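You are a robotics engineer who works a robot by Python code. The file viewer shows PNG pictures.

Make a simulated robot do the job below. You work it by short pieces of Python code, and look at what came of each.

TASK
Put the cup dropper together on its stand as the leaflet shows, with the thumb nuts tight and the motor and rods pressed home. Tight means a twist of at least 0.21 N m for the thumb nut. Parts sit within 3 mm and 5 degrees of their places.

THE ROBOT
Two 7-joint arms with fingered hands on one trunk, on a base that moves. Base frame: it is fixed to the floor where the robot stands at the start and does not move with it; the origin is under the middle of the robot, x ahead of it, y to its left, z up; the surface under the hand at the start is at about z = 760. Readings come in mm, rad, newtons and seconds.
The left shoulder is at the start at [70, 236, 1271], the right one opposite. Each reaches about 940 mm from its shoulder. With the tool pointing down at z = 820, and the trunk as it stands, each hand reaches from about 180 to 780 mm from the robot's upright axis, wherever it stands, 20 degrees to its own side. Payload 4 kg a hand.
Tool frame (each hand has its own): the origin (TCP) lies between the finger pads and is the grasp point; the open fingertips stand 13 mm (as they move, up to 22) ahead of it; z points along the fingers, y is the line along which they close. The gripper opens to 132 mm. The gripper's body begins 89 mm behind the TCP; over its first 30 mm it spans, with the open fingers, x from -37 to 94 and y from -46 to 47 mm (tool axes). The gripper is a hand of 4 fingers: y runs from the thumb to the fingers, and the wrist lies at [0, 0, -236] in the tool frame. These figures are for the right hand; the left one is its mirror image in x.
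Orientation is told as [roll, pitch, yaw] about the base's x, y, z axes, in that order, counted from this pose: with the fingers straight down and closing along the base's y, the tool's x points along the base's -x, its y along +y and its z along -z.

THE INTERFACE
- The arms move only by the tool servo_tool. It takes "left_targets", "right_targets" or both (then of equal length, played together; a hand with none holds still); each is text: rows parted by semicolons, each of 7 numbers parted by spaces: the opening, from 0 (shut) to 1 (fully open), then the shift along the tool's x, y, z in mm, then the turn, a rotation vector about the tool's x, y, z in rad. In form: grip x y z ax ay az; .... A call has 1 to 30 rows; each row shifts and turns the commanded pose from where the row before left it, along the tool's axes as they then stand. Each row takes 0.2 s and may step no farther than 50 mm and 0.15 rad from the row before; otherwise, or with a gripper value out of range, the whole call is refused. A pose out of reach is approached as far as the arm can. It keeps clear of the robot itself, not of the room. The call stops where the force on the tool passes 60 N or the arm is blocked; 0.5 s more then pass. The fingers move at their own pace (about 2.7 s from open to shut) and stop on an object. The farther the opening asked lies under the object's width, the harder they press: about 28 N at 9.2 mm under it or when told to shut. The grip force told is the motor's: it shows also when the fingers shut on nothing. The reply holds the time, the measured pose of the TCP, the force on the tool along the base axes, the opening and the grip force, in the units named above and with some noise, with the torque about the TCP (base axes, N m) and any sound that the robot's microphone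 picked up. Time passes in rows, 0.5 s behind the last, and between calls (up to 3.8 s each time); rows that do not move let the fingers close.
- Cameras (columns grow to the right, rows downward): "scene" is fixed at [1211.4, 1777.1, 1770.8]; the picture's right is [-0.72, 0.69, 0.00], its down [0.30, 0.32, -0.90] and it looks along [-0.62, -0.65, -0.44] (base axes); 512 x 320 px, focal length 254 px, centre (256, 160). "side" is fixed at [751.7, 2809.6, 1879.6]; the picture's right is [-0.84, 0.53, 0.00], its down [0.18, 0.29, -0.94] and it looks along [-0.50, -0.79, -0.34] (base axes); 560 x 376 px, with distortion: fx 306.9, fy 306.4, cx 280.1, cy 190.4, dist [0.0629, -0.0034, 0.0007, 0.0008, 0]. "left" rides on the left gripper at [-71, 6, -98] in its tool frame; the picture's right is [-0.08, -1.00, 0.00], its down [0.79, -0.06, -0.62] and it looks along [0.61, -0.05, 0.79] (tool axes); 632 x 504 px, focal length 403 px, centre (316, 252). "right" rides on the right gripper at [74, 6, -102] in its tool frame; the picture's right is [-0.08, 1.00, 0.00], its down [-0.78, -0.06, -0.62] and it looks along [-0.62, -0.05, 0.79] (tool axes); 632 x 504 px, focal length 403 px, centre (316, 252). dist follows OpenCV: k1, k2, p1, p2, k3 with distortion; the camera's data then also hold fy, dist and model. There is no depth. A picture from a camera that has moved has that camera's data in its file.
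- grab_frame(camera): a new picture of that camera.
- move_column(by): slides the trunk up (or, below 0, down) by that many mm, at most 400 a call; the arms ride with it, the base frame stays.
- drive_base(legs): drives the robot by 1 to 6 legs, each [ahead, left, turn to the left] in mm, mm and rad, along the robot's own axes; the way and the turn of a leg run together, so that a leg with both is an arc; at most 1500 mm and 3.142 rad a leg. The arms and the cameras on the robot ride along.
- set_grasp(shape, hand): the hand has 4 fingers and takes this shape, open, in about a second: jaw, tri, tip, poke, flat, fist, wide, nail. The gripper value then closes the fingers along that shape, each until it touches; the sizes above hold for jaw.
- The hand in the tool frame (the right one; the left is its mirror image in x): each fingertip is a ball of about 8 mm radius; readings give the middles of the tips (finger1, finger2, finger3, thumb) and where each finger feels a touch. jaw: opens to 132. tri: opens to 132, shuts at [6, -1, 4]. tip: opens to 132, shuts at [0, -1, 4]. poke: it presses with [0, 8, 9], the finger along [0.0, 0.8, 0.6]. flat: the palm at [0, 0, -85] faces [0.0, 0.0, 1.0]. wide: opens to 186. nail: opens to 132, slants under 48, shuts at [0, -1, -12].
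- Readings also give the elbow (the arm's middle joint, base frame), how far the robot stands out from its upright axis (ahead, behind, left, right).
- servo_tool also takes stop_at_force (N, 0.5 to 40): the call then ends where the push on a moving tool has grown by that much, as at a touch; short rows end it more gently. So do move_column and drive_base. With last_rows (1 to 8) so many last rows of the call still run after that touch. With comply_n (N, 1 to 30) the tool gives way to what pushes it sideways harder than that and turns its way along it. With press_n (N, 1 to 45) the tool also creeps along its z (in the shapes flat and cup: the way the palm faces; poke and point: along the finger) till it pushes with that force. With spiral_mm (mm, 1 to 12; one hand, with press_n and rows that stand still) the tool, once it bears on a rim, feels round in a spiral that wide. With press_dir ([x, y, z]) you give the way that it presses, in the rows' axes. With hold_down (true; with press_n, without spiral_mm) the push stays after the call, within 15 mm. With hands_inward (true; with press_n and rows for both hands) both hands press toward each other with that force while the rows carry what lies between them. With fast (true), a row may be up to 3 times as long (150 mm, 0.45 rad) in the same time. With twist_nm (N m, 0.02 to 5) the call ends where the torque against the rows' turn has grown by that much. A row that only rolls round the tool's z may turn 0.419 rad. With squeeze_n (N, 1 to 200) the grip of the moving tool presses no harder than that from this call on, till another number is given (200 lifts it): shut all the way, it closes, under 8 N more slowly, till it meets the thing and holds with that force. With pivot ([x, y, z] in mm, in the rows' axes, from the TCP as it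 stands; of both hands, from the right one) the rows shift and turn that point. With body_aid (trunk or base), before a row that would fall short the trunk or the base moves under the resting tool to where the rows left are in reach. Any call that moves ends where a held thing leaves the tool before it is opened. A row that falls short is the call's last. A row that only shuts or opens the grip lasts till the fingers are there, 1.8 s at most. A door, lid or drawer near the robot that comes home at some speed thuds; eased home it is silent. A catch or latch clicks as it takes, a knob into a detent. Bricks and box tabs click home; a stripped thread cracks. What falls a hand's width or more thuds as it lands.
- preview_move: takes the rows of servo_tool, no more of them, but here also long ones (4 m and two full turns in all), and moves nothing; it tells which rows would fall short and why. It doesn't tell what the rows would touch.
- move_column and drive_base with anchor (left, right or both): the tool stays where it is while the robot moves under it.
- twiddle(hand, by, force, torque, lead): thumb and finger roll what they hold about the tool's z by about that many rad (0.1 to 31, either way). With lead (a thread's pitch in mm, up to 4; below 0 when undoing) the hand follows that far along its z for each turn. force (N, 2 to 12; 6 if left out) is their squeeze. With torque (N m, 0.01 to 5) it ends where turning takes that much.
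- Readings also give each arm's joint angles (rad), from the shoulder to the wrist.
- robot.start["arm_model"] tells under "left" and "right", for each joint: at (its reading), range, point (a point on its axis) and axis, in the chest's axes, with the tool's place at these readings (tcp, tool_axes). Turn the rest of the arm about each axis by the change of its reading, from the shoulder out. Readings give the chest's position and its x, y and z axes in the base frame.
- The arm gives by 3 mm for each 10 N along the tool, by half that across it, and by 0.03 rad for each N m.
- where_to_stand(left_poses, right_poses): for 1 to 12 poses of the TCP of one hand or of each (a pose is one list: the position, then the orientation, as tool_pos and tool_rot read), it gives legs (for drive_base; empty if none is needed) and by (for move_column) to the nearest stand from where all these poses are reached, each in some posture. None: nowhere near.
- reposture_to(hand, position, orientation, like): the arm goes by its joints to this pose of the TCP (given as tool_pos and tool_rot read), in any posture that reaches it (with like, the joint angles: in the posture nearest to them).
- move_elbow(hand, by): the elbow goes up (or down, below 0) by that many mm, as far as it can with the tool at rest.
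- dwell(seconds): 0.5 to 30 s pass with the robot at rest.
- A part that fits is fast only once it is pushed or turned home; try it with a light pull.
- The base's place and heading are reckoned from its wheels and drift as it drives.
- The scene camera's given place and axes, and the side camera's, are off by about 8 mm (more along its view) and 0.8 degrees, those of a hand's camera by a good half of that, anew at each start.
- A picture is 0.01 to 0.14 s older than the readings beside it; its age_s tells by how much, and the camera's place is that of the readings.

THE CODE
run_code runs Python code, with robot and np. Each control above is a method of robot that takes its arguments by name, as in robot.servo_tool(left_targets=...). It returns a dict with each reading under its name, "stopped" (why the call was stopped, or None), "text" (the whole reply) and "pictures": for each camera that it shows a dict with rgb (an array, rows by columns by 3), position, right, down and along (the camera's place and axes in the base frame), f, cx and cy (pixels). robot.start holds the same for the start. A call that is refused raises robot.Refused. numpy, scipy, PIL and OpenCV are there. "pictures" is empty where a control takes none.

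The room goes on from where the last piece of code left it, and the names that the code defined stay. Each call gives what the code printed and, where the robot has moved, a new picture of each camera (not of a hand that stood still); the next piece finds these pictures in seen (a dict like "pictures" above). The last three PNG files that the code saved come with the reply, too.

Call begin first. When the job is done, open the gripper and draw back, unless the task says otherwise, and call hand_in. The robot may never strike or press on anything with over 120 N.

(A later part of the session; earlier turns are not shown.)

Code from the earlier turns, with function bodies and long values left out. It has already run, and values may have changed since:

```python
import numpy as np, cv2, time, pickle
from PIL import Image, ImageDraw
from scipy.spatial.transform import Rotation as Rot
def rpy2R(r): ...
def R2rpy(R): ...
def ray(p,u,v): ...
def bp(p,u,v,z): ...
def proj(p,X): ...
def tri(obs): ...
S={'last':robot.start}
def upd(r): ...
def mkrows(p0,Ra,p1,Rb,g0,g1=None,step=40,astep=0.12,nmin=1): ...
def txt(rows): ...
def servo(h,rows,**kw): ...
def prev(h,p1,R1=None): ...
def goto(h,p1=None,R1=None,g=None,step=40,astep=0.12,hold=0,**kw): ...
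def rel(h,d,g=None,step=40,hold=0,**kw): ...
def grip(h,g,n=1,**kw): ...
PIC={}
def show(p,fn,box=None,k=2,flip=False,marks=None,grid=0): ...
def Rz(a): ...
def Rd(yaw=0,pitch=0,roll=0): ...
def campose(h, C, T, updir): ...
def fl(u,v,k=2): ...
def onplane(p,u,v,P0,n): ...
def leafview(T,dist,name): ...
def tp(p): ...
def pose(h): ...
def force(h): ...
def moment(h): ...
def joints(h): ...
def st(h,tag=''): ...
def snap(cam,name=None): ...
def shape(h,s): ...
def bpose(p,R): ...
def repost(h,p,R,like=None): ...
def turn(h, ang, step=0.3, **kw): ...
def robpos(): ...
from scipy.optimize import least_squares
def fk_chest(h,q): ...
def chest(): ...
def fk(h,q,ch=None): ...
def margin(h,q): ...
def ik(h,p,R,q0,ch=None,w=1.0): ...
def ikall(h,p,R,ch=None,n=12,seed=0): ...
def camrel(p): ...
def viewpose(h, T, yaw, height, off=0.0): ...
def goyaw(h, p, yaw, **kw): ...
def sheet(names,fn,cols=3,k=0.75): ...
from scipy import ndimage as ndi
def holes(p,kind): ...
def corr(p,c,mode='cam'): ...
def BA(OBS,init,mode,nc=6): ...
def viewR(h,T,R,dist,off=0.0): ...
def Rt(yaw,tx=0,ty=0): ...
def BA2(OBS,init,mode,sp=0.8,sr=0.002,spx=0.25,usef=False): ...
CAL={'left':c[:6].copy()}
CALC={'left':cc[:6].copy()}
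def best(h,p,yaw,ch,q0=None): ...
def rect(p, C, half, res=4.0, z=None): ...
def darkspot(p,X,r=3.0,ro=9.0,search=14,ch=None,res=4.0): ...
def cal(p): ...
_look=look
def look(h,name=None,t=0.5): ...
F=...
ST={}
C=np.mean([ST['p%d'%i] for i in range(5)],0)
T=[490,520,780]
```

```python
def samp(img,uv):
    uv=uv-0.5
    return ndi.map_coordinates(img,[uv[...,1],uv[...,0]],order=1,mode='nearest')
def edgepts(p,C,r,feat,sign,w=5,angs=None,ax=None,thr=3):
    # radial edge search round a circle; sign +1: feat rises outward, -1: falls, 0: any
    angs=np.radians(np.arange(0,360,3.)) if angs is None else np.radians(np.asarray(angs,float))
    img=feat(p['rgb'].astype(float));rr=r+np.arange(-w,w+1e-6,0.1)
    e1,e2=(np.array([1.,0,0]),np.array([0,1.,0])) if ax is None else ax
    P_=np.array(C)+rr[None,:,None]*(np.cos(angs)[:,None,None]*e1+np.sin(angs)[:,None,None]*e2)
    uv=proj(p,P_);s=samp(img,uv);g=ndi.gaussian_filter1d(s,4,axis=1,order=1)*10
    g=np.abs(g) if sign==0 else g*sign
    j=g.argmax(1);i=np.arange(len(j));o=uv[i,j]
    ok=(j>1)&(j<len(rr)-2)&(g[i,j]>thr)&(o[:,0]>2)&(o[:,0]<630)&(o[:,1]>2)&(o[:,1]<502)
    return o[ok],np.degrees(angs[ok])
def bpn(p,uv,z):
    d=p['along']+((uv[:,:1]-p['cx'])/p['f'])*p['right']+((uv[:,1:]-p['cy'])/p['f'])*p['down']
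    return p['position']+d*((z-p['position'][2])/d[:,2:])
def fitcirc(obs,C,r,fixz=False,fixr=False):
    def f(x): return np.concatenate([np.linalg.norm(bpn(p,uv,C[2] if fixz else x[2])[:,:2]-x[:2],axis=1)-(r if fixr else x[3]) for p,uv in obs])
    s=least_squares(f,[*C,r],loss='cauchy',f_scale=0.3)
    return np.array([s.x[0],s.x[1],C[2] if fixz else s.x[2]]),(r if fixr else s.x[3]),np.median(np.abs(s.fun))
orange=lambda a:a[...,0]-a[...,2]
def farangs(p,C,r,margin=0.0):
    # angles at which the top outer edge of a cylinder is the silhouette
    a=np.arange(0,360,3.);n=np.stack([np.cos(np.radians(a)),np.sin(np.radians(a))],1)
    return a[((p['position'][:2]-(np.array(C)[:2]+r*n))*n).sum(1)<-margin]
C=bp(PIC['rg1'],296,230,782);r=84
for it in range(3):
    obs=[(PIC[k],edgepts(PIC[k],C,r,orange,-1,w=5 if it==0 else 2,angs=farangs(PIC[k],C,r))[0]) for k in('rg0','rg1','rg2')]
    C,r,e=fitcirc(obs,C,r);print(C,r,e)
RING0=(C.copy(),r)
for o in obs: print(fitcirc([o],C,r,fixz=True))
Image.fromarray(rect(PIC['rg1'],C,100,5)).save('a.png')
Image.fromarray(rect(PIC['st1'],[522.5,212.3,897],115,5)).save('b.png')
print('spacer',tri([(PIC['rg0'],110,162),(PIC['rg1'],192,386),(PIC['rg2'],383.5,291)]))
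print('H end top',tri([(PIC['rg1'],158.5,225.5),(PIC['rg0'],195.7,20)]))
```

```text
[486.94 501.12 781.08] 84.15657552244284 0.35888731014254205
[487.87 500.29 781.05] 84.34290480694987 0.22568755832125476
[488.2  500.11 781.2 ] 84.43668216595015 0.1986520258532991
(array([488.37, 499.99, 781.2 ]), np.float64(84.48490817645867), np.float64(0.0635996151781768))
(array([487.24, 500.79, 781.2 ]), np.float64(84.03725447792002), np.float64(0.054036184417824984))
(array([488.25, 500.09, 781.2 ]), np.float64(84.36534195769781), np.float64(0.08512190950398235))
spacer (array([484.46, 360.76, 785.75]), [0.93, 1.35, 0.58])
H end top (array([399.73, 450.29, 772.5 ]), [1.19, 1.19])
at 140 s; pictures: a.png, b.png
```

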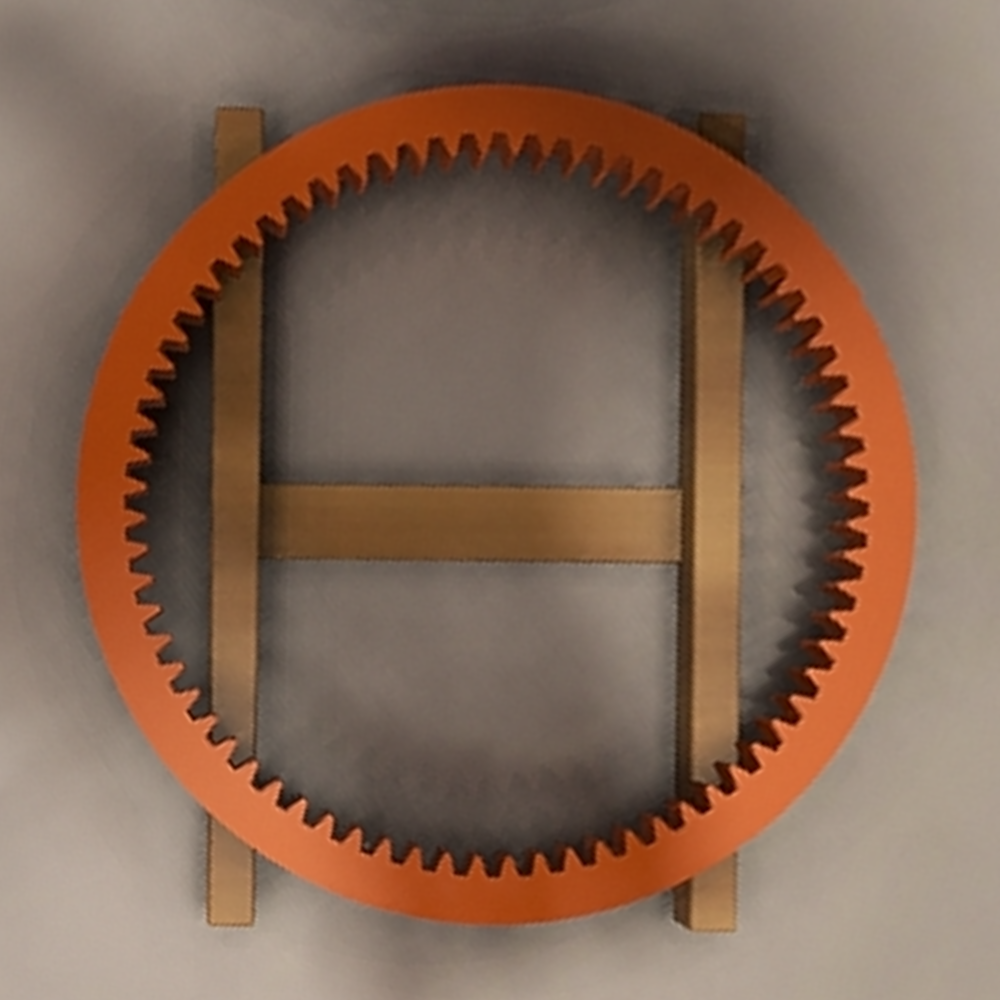

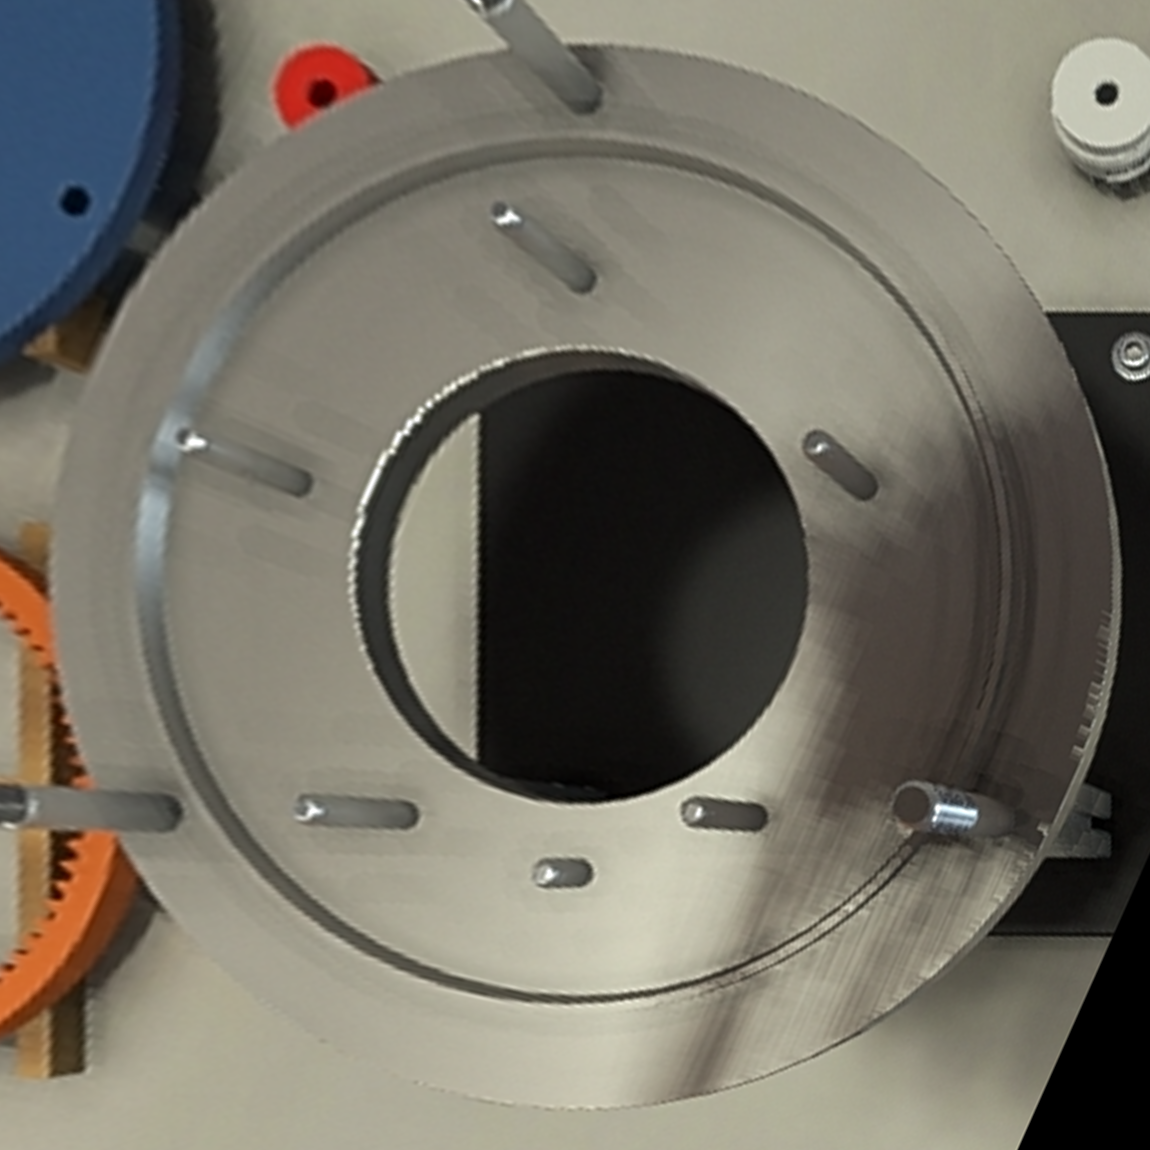

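```python
def tips(h): return np.array(S['last'][h+'_fingertips'])
def tipsw(h):
    p,R=pose(h); return tips(h)@R.T+p
goto('left',[487.8,500.3,850],Rd(np.radians(170)))
for g in (0.95,0.9,0.85):
    r=grip('left',g,3); print(g,r['left_gripper_width'],tips('left').ravel())
grip('left',1.0,3)
show(look('left','t'),'a.png',k=2,marks=proj(look('left'),tipsw('left')))
st('left')
```

```text
0.95 176.5 [-23.4  95.5  -8.1  -0.1  95.3  -7.7  23.1  95.   -7.8   0.5 -97.3 -11.4]
0.9 167.3 [-23.   91.8  -7.4   0.1  91.8  -7.5  23.   91.6  -6.8   0.2 -92.7  -8.1]
0.85 158.9 [-23.4  87.   -3.2   0.2  87.2  -2.6  23.3  86.9  -3.   -0.5 -89.1  -5.5]
 l t 150.1 p [484.7 497.9 848.4] rpy(deg) [  0.1  -0.3 170. ] F [-0.8 -0.1  0.1] M [ 0.02  0.01 -0.03] w 186.1 ff 0.2 stop None
at 150 s; pictures: scene, left, side, a.png
```

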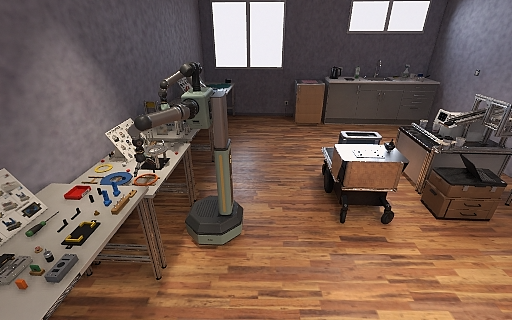

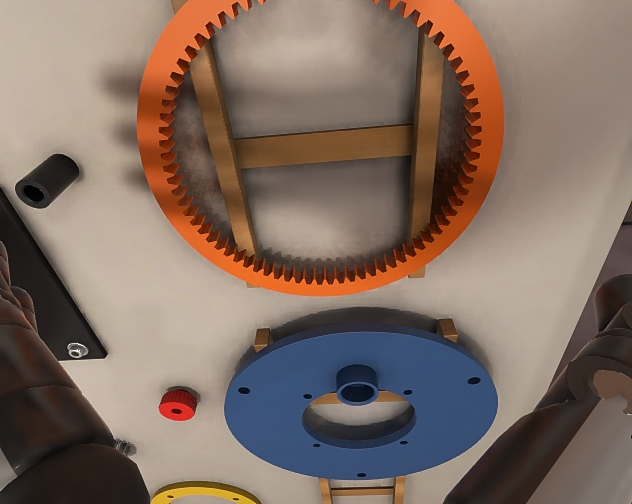

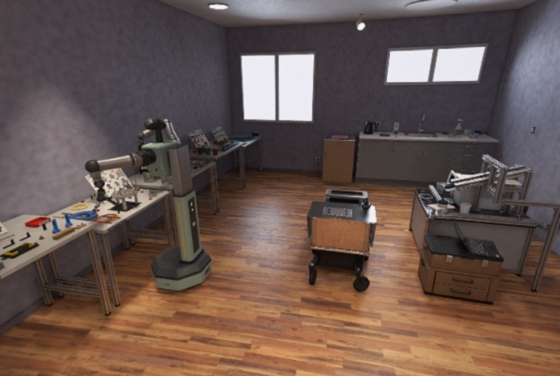

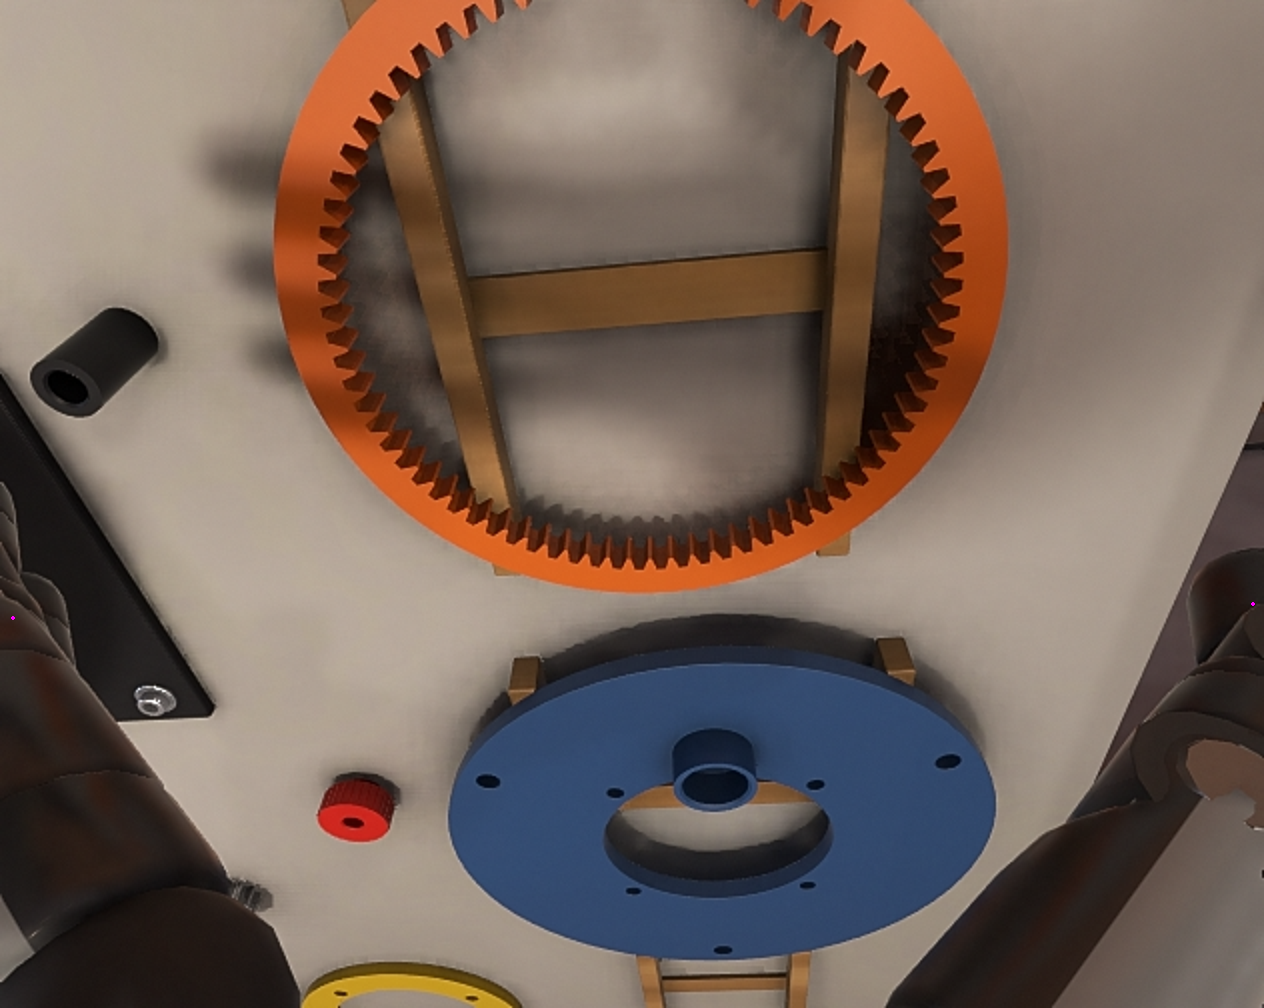

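```python
def fine(h,p1,R1=None,tol=0.7,n=3,**kw):
    p1=np.array(p1,float)
    if R1 is None: R1=pose(h)[1]
    for i in range(n):
        goto(h,p1,R1,hold=2,**kw)
        p,R=pose(h)
        if S['last'].get('stopped') or (np.linalg.norm(p-p1)<tol and np.linalg.norm(Rot.from_matrix(R@R1.T).as_rotvec())<0.005): break
    return pose(h)[0]-p1
def touch(h,dist,f=2.0,step=1.0,d=(0,0,-1),**kw):
    r=rel(h,np.array(d,float)*dist,step=step,stop_at_force=f,**kw); return r
Ry=Rd(np.radians(170))
r=grip('left',0.76,2); print(tips('left').ravel())
print(fine('left',[487.8,500.3,798],Ry)); print(tipsw('left'))
r=touch('left',16,f=2,step=0.8); st('left'); print(tipsw('left')); print(r['text'])
r=upd(robot.dwell(seconds=0.5)); st('left'); print(tipsw('left'))
rel('left',[0,0,15]); st('left')
```

```text
[-23.4  78.6   3.2  -0.1  78.4   3.7  22.3  79.5   3.4   0.4 -80.1   1. ]
[-0.88 -1.41  0.2 ]
[[450.27 425.51 795.45]
 [473.25 421.68 794.74]
 [495.12 416.73 794.84]
 [501.14 577.71 796.96]]
STOPPED: stopped in row 11 (left hand): the force on the tool changed by as much as was asked; the commanded pose now lies on the row's line, as far along as the tool got
 l t 157.3 p [489.4 501.  791.3] rpy(deg) [  0.2  -0.5 170.1] F [-0.5 -0.2  1.6] M [ 0.01  0.04 -0.01] w 140.3 ff 0.1 stop stopped in row 11 (left hand): the force on the tool changed by as much as was asked; the commanded pose now lies on the row's line, as far along as the tool got
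[[452.7  427.61 788.55]
 [475.68 423.78 787.84]
 [497.56 418.83 787.94]
 [503.57 579.82 790.06]]
t: 157.3
left_tool_pos: [700.3, -6.2, 791.3]
left_tool_rot: [0.003, -0.009, 2.162]
left_wrist_force: [-0.5, 0.2, 1.6]
left_moment: [0.03, 0.02, -0.01]
left_gripper_width: 140.3
left_finger_force: 0.1
left_shape: wide
left_fingertips: [[-23.4, 78.6, 3.2], [-0.1, 78.4, 3.7], [22.3, 79.5, 3.4], [0.4, -80.1, 1.0]]
left_touch: [-, -, [22.2, 78.6, 10.2], [-0.2, -80.1, 9.9]]
left_joint angles: [1.529, 1.066, -2.124, 1.901, -1.014, -0.195, 0.604]
left_elbow: [716.5, 229.2, 1259.5]
right_tool_pos: [284.5, -413.8, 1062.2]
right_tool_rot: [0.003, -0.001, -0.116]
right_wrist_force: [-0.4, 0.3, -0.2]
right_moment: [0.04, -0.01, -0.02]
right_gripper_width: 184.7
right_finger_force: 0.0
right_shape: wide
right_fingertips: [[22.6, 102.1, -12.4], [-0.1, 101.5, -11.1], [-23.3, 103.4, -13.4], [-0.6, -101.6, -16.2]]
right_joint angles: [2.386, 0.785, -2.269, 2.248, -1.169, 0.38, 0.656]
right_elbow: [7.0, -458.3, 1460.6]
left joints allow a turn about the tool's z of: [3.665, -2.443]
trunk travel left (down, up): [-763.0, 177.0]
robot x, y, heading: [155.3, 55.0, -0.802]
stands out: [504.0, 288.0, 608.0, 544.0]
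chest position: [160.3, 50.9, 1283.0]
chest axes: [[0.6951, -0.7189, -0.0029], [0.7189, 0.6951, -0.0003], [0.0023, -0.0019, 1.0]]
stopped in row 11 (left hand): the force on the tool changed by as much as was asked; the commanded pose now lies on the row's line, as far along as the tool got
 l t 157.8 p [488.8 501.8 792.2] rpy(deg) [  0.2  -0.5 170.1] F [ 1.3 -0.4  0.6] M [0.01 0.   0.  ] w 140.2 ff 0.0 stop None
[[452.12 428.45 789.45]
 [475.1  424.62 788.74]
 [496.97 419.67 788.84]
 [502.99 580.65 790.96]]
 l t 158.6 p [489.9 500.4 806.9] rpy(deg) [  0.2  -0.5 170.1] F [-0.3  0.6  0.7] M [ 0.02  0.01 -0.04] w 140.2 ff 0.0 stop None
at 159 s; pictures: scene, left, side
```

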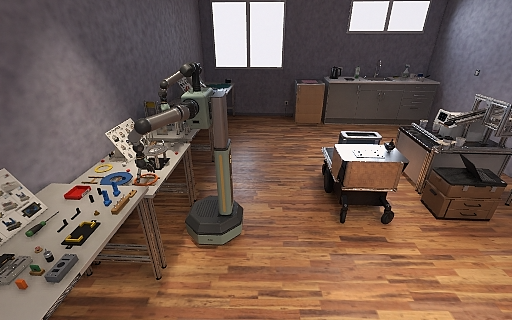

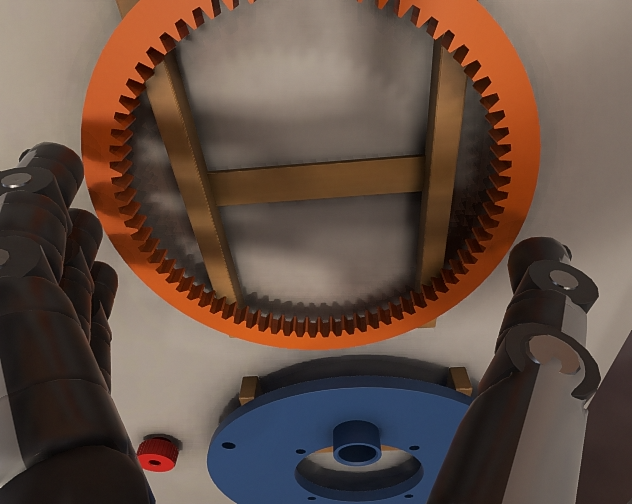

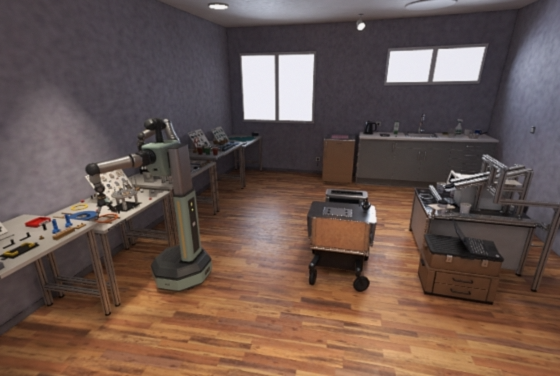

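```python
def ringfit(p,C,r=84.0,fixz=True,w=4):
    C=np.array(C,float)
    for it in range(3):
        uv,a=edgepts(p,C,r,orange,-1,w=w if it==0 else 1.5,angs=farangs(p,C,r),thr=8)
        C,_,e=fitcirc([(p,uv)],C,r,fixz=fixz,fixr=True)
    return C,e,len(uv)
acc=np.zeros(3)
for d in ([0,0,0],[0,0,5],[0,0,5],[0,0,-5],[0,0,-5],[1,0,0],[1,0,0],[-1,0,0],[-1,0,0],[0,1,0],[0,1,0],[0,-1,0],[0,-1,0]):
    rel('left',d,hold=1); acc+=d; raw=_look('left'); p=cal(raw)
    C,e,n=ringfit(p,[487.8,500.3,781.3],fixz=False); t=p['tool'][0]
    C2,_,_=ringfit(corr(raw,CALC['left'],'cam'),[487.8,500.3,781.3],fixz=False)
    print(acc,'read-cmd',t-acc,'ring(tool)',C,'ring(cam)',C2,'ring(cmd)',C-t+acc,np.degrees(R2rpy(p['tool'][1])),round(e,2))
```

```text
[0. 0. 0.] read-cmd [488.79 500.84 805.9 ] ring(tool) [487.01 499.69 781.25] ring(cam) [487.69 499.67 780.  ] ring(cmd) [ -1.78  -1.15 -24.65] [  0.17  -0.52 170.05] 0.09
[0. 0. 5.] read-cmd [487.42 502.29 806.2 ] ring(tool) [486.75 500.55 781.91] ring(cam) [488.49 499.74 780.32] ring(cmd) [ -0.67  -1.74 -24.29] [  0.17  -0.52 170.05] 0.01
[ 0.  0. 10.] read-cmd [487.7  502.16 808.7 ] ring(tool) [486.39 499.89 783.27] ring(cam) [487.39 499.13 780.26] ring(cmd) [ -1.31  -2.27 -25.43] [  0.17  -0.52 170.05] 0.01
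[0. 0. 5.] read-cmd [488.62 502.11 807.5 ] ring(tool) [486.55 500.5  782.02] ring(cam) [487.52 498.39 779.16] ring(cmd) [ -2.08  -1.61 -25.48] [  0.17  -0.52 170.05] 0.01
[0. 0. 0.] read-cmd [488.86 501.05 808.2 ] ring(tool) [487.67 500.17 782.56] ring(cam) [488.04 498.39 779.78] ring(cmd) [ -1.19  -0.88 -25.64] [  0.17  -0.52 170.05] 0.02
[1. 0. 0.] read-cmd [488.13 501.48 807.4 ] ring(tool) [486.29 500.84 782.18] ring(cam) [489.05 498.9  780.21] ring(cmd) [ -1.84  -0.64 -25.22] [  0.17  -0.52 170.05] 0.08
[2. 0. 0.] read-cmd [488.97 501.38 807.3 ] ring(tool) [487.61 500.   782.83] ring(cam) [489.13 498.57 780.25] ring(cmd) [ -1.36  -1.38 -24.47] [  0.17  -0.52 170.05] 0.02
[1. 0. 0.] read-cmd [488.49 501.13 807.1 ] ring(tool) [487.19 499.43 782.5 ] ring(cam) [488.51 499.42 780.21] ring(cmd) [ -1.3  -1.7 -24.6] [  0.17  -0.52 170.05] 0.05
[0. 0. 0.] read-cmd [489.49 501.13 807.1 ] ring(tool) [487.19 499.49 782.49] ring(cam) [488.51 499.44 780.19] ring(cmd) [ -2.31  -1.65 -24.61] [  0.17  -0.52 170.05] 0.05
[0. 1. 0.] read-cmd [489.41 500.77 807.3 ] ring(tool) [487.26 499.48 782.47] ring(cam) [488.52 499.39 780.19] ring(cmd) [ -2.15  -1.29 -24.83] [  0.17  -0.52 170.05] 0.02
[0. 2. 0.] read-cmd [488.36 502.44 806.9 ] ring(tool) [486.52 501.26 781.82] ring(cam) [487.26 499.94 780.66] ring(cmd) [ -1.84  -1.18 -25.08] [  0.17  -0.52 170.05] 0.02
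[0. 1. 0.] read-cmd [487.85 501.02 808.6 ] ring(tool) [486.07 499.59 783.44] ring(cam) [488.37 498.69 780.13] ring(cmd) [ -1.78  -1.43 -25.16] [  0.17  -0.52 170.05] 0.07
[0. 0. 0.] read-cmd [488.86 500.91 807.4 ] ring(tool) [487.11 499.18 783.13] ring(cam) [486.83 498.62 780.17] ring(cmd) [ -1.75  -1.73 -24.27] [  0.17  -0.52 170.05] 0.08
at 173 s; pictures: scene, side
```

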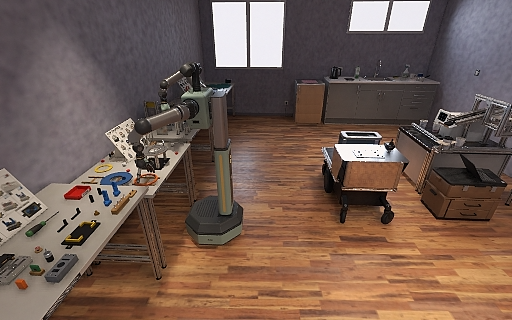

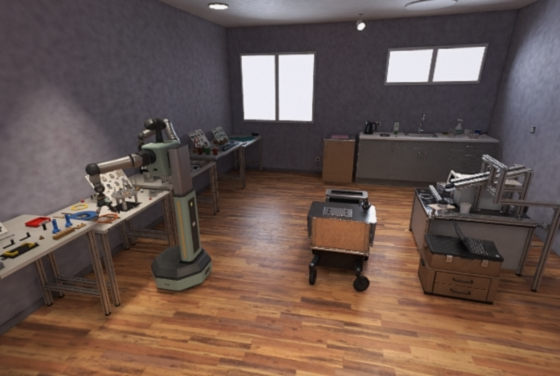

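```python
def level(h,yaw):
    p0,Ra=pose(h); return goto(h,p0,Rd(np.radians(yaw)))
def touches(h): return S['last'].get(h+'_touch')
_upd=upd
def upd(r):
    if 'left_tool_pos' in r: S['last']=dict(r)
    return r
grip('left',1.0,2); level('left',170)
p=look('left'); C,e,n=ringfit(p,[487.8,500.3,781.3],fixz=False); t,R=p['tool']; print(C,t,e)
d=C-t+R@np.array([0,0.5,0]); d[2]+=-2.0-7.6; print(d)
rel('left',[d[0],d[1],0]); r=rel('left',[0,0,d[2]],step=6,stop_at_force=4); st('left')
r=grip('left',0.8,4,squeeze_n=12); st('left'); print(tips('left').ravel(),touches('left'))
show(look('left'),'a.png',k=1.5)
```

```text
[487.18 499.1  783.2 ] [489.08 500.56 807.8 ] 0.0799726869138766
[ -1.98  -1.95 -34.2 ]
 l t 178.2 p [484.  499.2 771.3] rpy(deg) [  0.1   0.2 170. ] F [ 0.9 -0.3 -0.4] M [ 0.02  0.02 -0.01] w 184.4 ff 0.0 stop None
 l t 179.7 p [486.5 499.4 771.7] rpy(deg) [ -0.1   0.2 169.9] F [-0.9 -0.7  1.6] M [ 0.11 -0.03 -0.02] w 166.0 ff 12.2 stop None
[-23.5  87.2  -4.4   0.1  90.3  -4.7  22.6  87.6  -4.   -0.1 -91.7  -7.5] [[-21.7, 79.8, -10.3], [0.1, 83.4, -8.8], [20.8, 79.8, -9.7], [-0.5, -83.8, -9.1]]
at 180 s; pictures: scene, left, side, a.png
```

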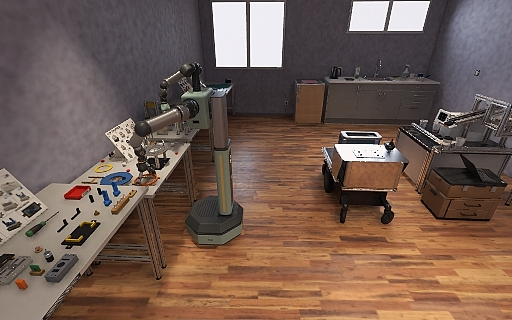

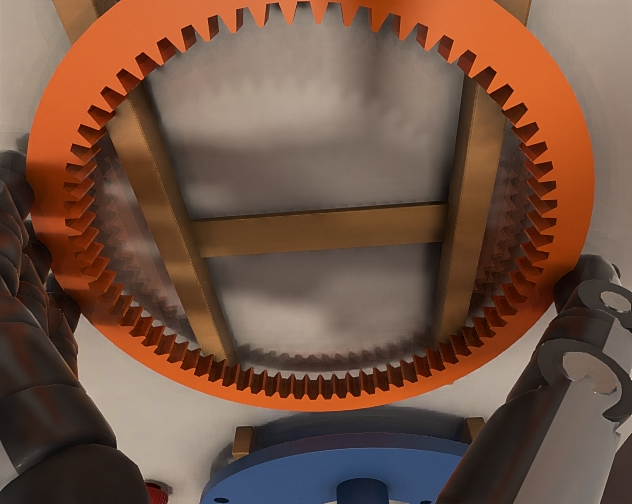

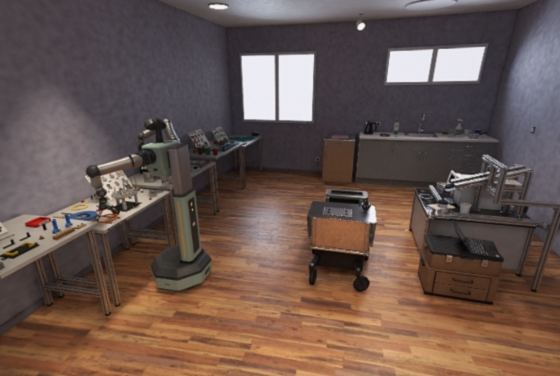

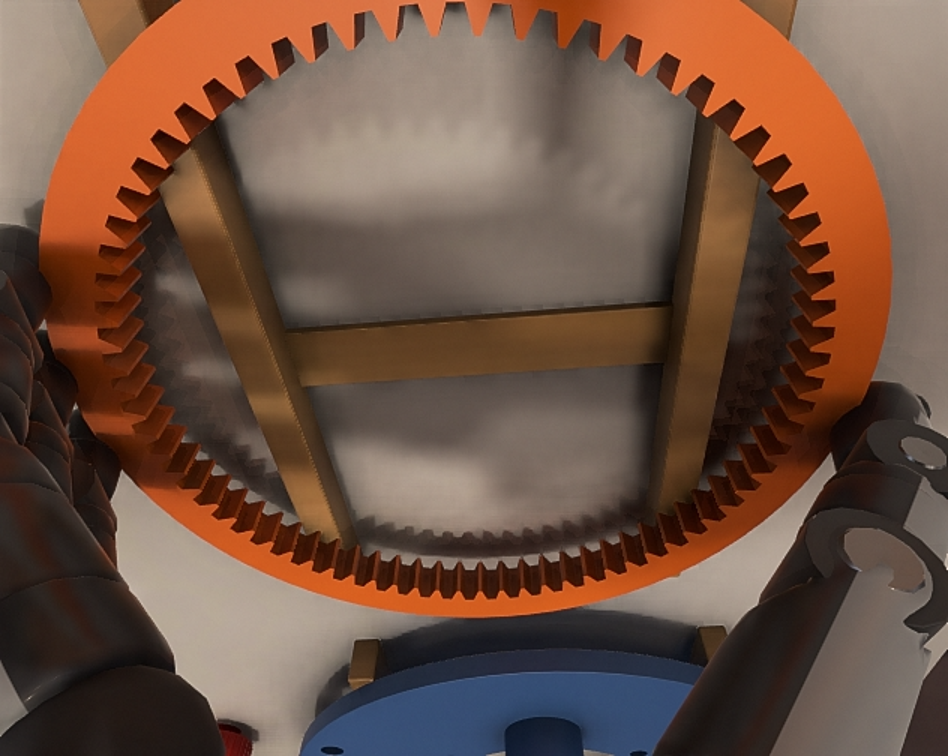

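```python
def intool(p,X):
    t,R=p['tool']; return R.T@(np.array(X)-t)
p=look('left'); C,e,n=ringfit(p,[487.2,499.5,781.5],fixz=False); print('before',intool(p,C),e,n)
r=rel('left',[0,0,20],step=4); st('left'); print(tips('left').ravel(),touches('left'))
p=look('left'); C,e,n=ringfit(p,C+[0,0,20],fixz=False); print('after',intool(p,C),e,n)
```

```text
before [ 0.46 -0.29 -9.86] 0.09381171225321339 97
 l t 182.2 p [486.8 498.9 792.1] rpy(deg) [  0.1   0.3 170. ] F [ 0.6 -0.6 -0.5] M [0.01 0.01 0.  ] w 165.5 ff 12.0 stop None
[-23.5  87.2  -4.4   0.1  90.3  -4.7  22.9  86.6  -4.   -0.1 -91.6  -8.1] [[-22.2, 79.0, -9.3], [0.1, 82.7, -9.2], [20.8, 79.6, -9.5], [0.3, -83.4, -9.0]]
after [ 0.48 -1.18 -9.42] 0.10636199518015133 95
at 183 s; pictures: scene, left, side
```

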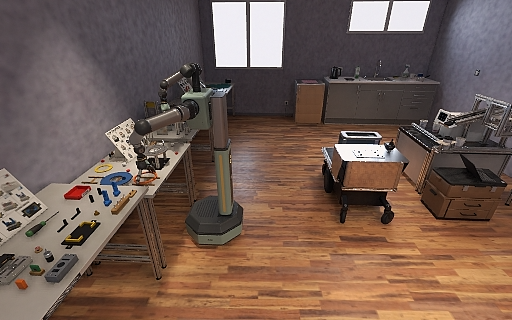

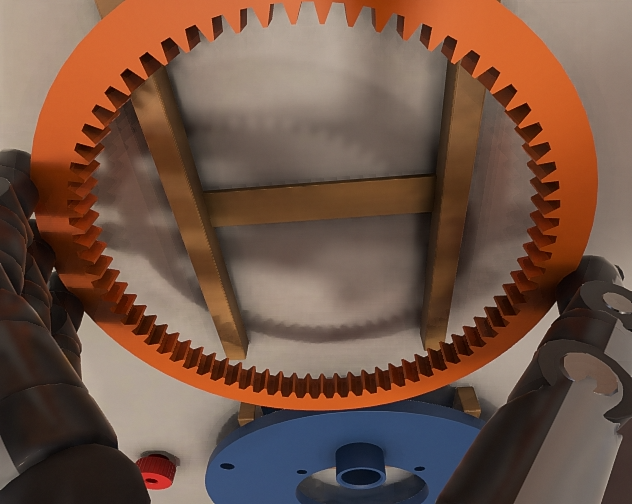

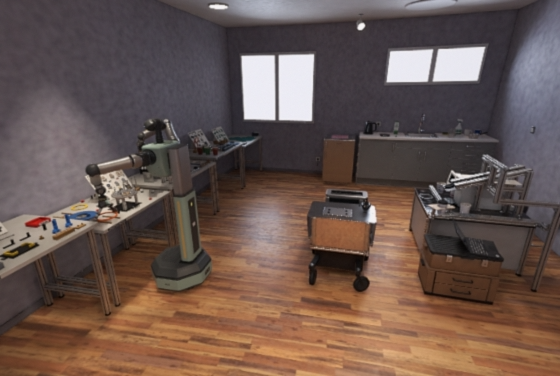

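```python
rel('left',[0,0,185],step=20); 
r=goto('left',[522.5,212.3,965],Rd(np.radians(110)),step=20,astep=0.08); st('left'); print(touches('left'))
p=look('left','r1'); t,R=p['tool']; C,e,n=ringfit(p,t+R@[0.5,-1.1,-9.5],fixz=False); print('ring in tool',intool(p,C),e,n)
show(p,'a.png',k=2,grid=50,marks=proj(p,np.array(list(ST.values()))))
```

```text
l t 189.2 p [522.1 210.9 963.8] rpy(deg) [  0.3   0.2 110. ] F [ 0.7  0.4 -1.5] M [-0.04  0.01  0.02] w 164.4 ff 12.2 stop None
[[-21.7, 78.8, -9.4], [-0.1, 81.7, -9.4], [20.5, 79.0, -8.6], [0.2, -85.0, -8.9]]
ring in tool [ 0.57 -0.95 -9.16] 0.09486266453117054 92
at 190 s; pictures: scene, left, side, a.png
```

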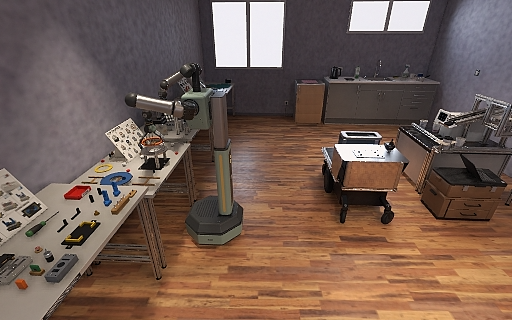

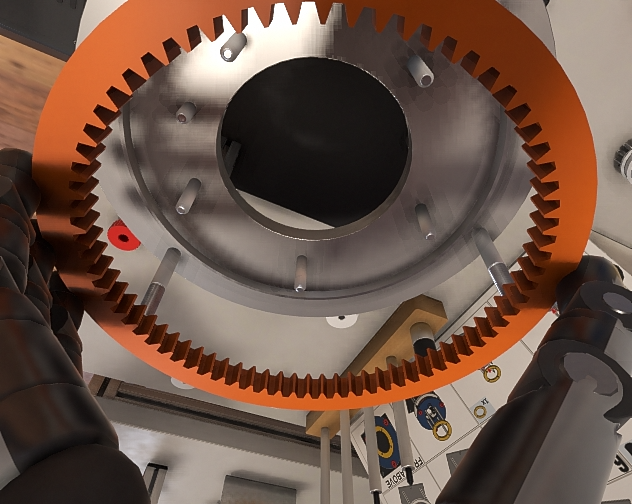

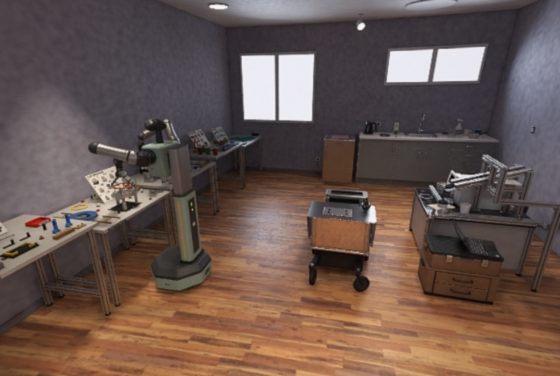

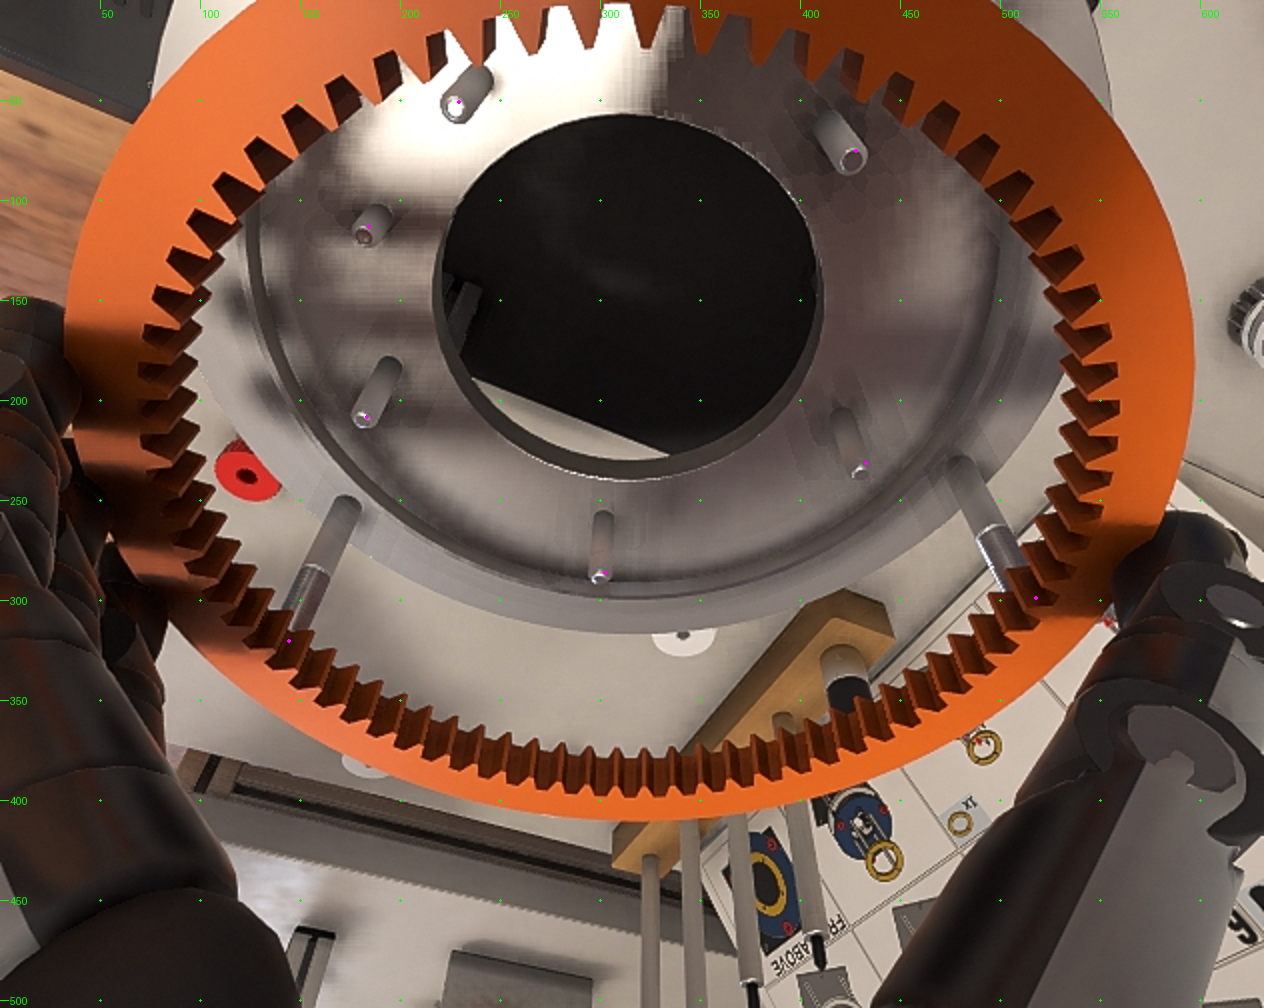

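```python
gray=lambda a:a.mean(-1)
def nearangs(p,C,r,margin=0.0):
    a=np.arange(0,360,3.);n=np.stack([np.cos(np.radians(a)),np.sin(np.radians(a))],1)
    return a[((p['position'][:2]-(np.array(C)[:2]+r*n))*n).sum(1)>margin]
C=np.array([522.5,212.3,895.]);r=45
for it in range(3):
    obs=[(PIC[k],edgepts(PIC[k],C,r,gray,1,w=2.0,thr=6)[0]) for k in('st0','st1','st2','st3')]
    C,r,e=fitcirc(obs,C,r)
print(C,r,e); RH=r; ZP=C[2]
def standfit(p,C0=(522.5,212.3),fixz=False,w=3.0):
    C=np.array([C0[0],C0[1],ZP])
    for it in range(3):
        uv,a=edgepts(p,C,RH,gray,1,w=w if it==0 else 1.2,thr=6)
        C,_,e=fitcirc([(p,uv)],C,RH,fixz=fixz,fixr=True)
    return C,e,len(uv)
print(standfit(PIC['r1']))
p=PIC['r1'];print(np.mean([bp(p,u/2,v/2,919.3) for u,v in[(456,107),(851,160),(860,472),(599,577),(363,418)]],0))
r=rel('left',[0,0,-38],step=6,stop_at_force=3); st('left')
p=look('left','r2'); t,R=p['tool']; Cr,e,n=ringfit(p,t+R@[0.5,-1.1,-9.5],fixz=False); print('ring',Cr,intool(p,Cr),e,n); print(standfit(p))
show(p,'a.png',k=2,grid=50,marks=proj(p,np.array(list(ST.values()))))
```

```text
[522.1  211.67 895.6 ] 45.6371981114525 0.21410979875032865
(array([521.78, 211.11, 896.18]), np.float64(0.10385241217900898), 120)
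[522.01 210.61 919.3 ]
 l t 191.5 p [523.5 211.  927.2] rpy(deg) [  0.3   0.2 110.2] F [ 0.6 -0.6 -1.2] M [0.03 0.04 0.  ] w 164.4 ff 12.1 stop None
ring [524.61 210.82 936.48] [ 0.48 -1.14 -9.09] 0.09975588653875889 92
(array([522.92, 213.56, 896.5 ]), np.float64(0.10692461494565109), 120)
at 192 s; pictures: scene, left, side, a.png
```

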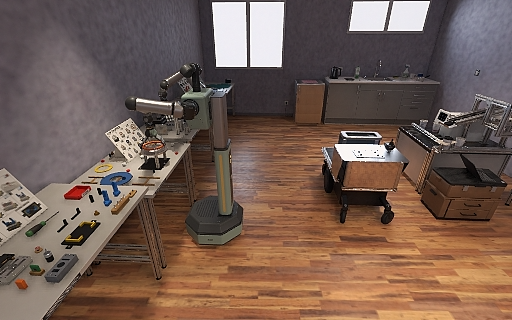

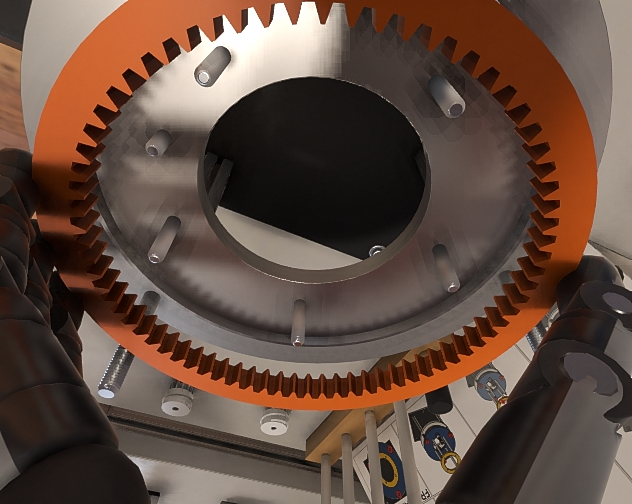

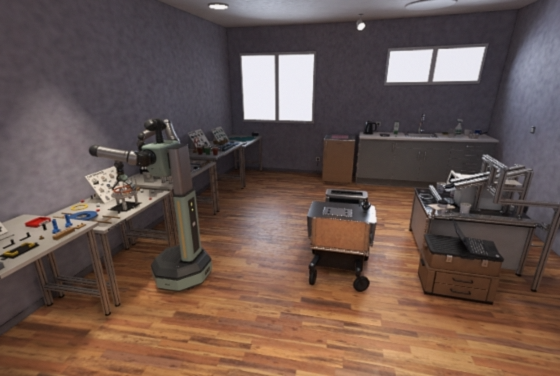

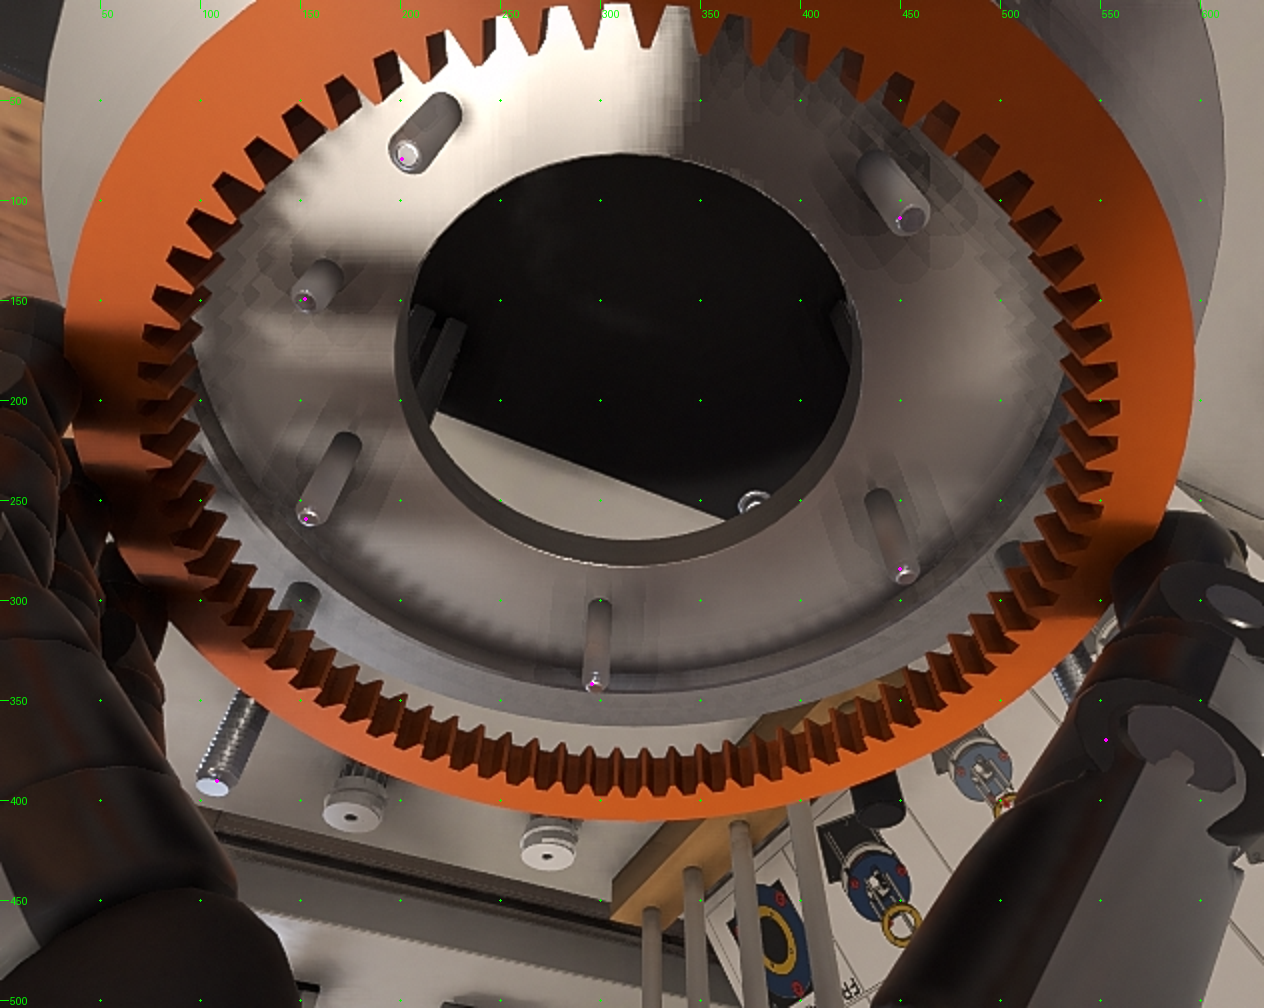

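```python
ANG0=np.radians(-0.2)
PINS={i:np.array([60*np.cos(ANG0+i*2*np.pi/5),60*np.sin(ANG0+i*2*np.pi/5),0]) for i in range(5)}
def pinfit(p,uvs):
    f=lambda x:np.concatenate([proj(p,x[:3]+Rz(x[3])@PINS[i])-np.array(uv) for i,uv in uvs.items()])
    s=least_squares(f,[522,212,919,0]);return s.x[:3],np.degrees(s.x[3]),s.fun.std()
print(pinfit(p,{2:(203.5,77),1:(455,109.5),0:(453.5,287.5),4:(298,343),3:(155,258.5)}))
Cs,_,_=standfit(p); d=Cs-Cr
rel('left',[d[0],d[1],0]); r=rel('left',[0,0,-19],step=3,stop_at_force=3); st('left')
for it in range(3):
    p=look('left','r3'); t,R=p['tool']; Cr,e,n=ringfit(p,t+R@[0.5,-1.1,-9.5],fixz=False); Cs,e2,n2=standfit(p); d=Cs-Cr; print('ring',Cr,intool(p,Cr),'stand',Cs,e2,'d',d)
    if np.hypot(*d[:2])<0.4: break
    rel('left',[d[0],d[1],0],hold=1)
show(p,'a.png',k=2,grid=50)
```

```text
(array([523.21, 212.9 , 920.01]), np.float64(-0.3007369097247462), np.float64(0.37045610075406743))
 l t 194.6 p [520.2 214.6 907.8] rpy(deg) [  0.2  -0.1 110. ] F [-0.8 -0.6 -0.7] M [-0.02  0.04 -0.01] w 165.2 ff 11.8 stop None
ring [522.24 213.16 916.45] [ 0.97 -0.99 -9.56] stand [522.17 213.22 896.28] 0.10772377869113825 d [ -0.08   0.06 -20.18]
at 195 s; pictures: scene, left, side, a.png
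```

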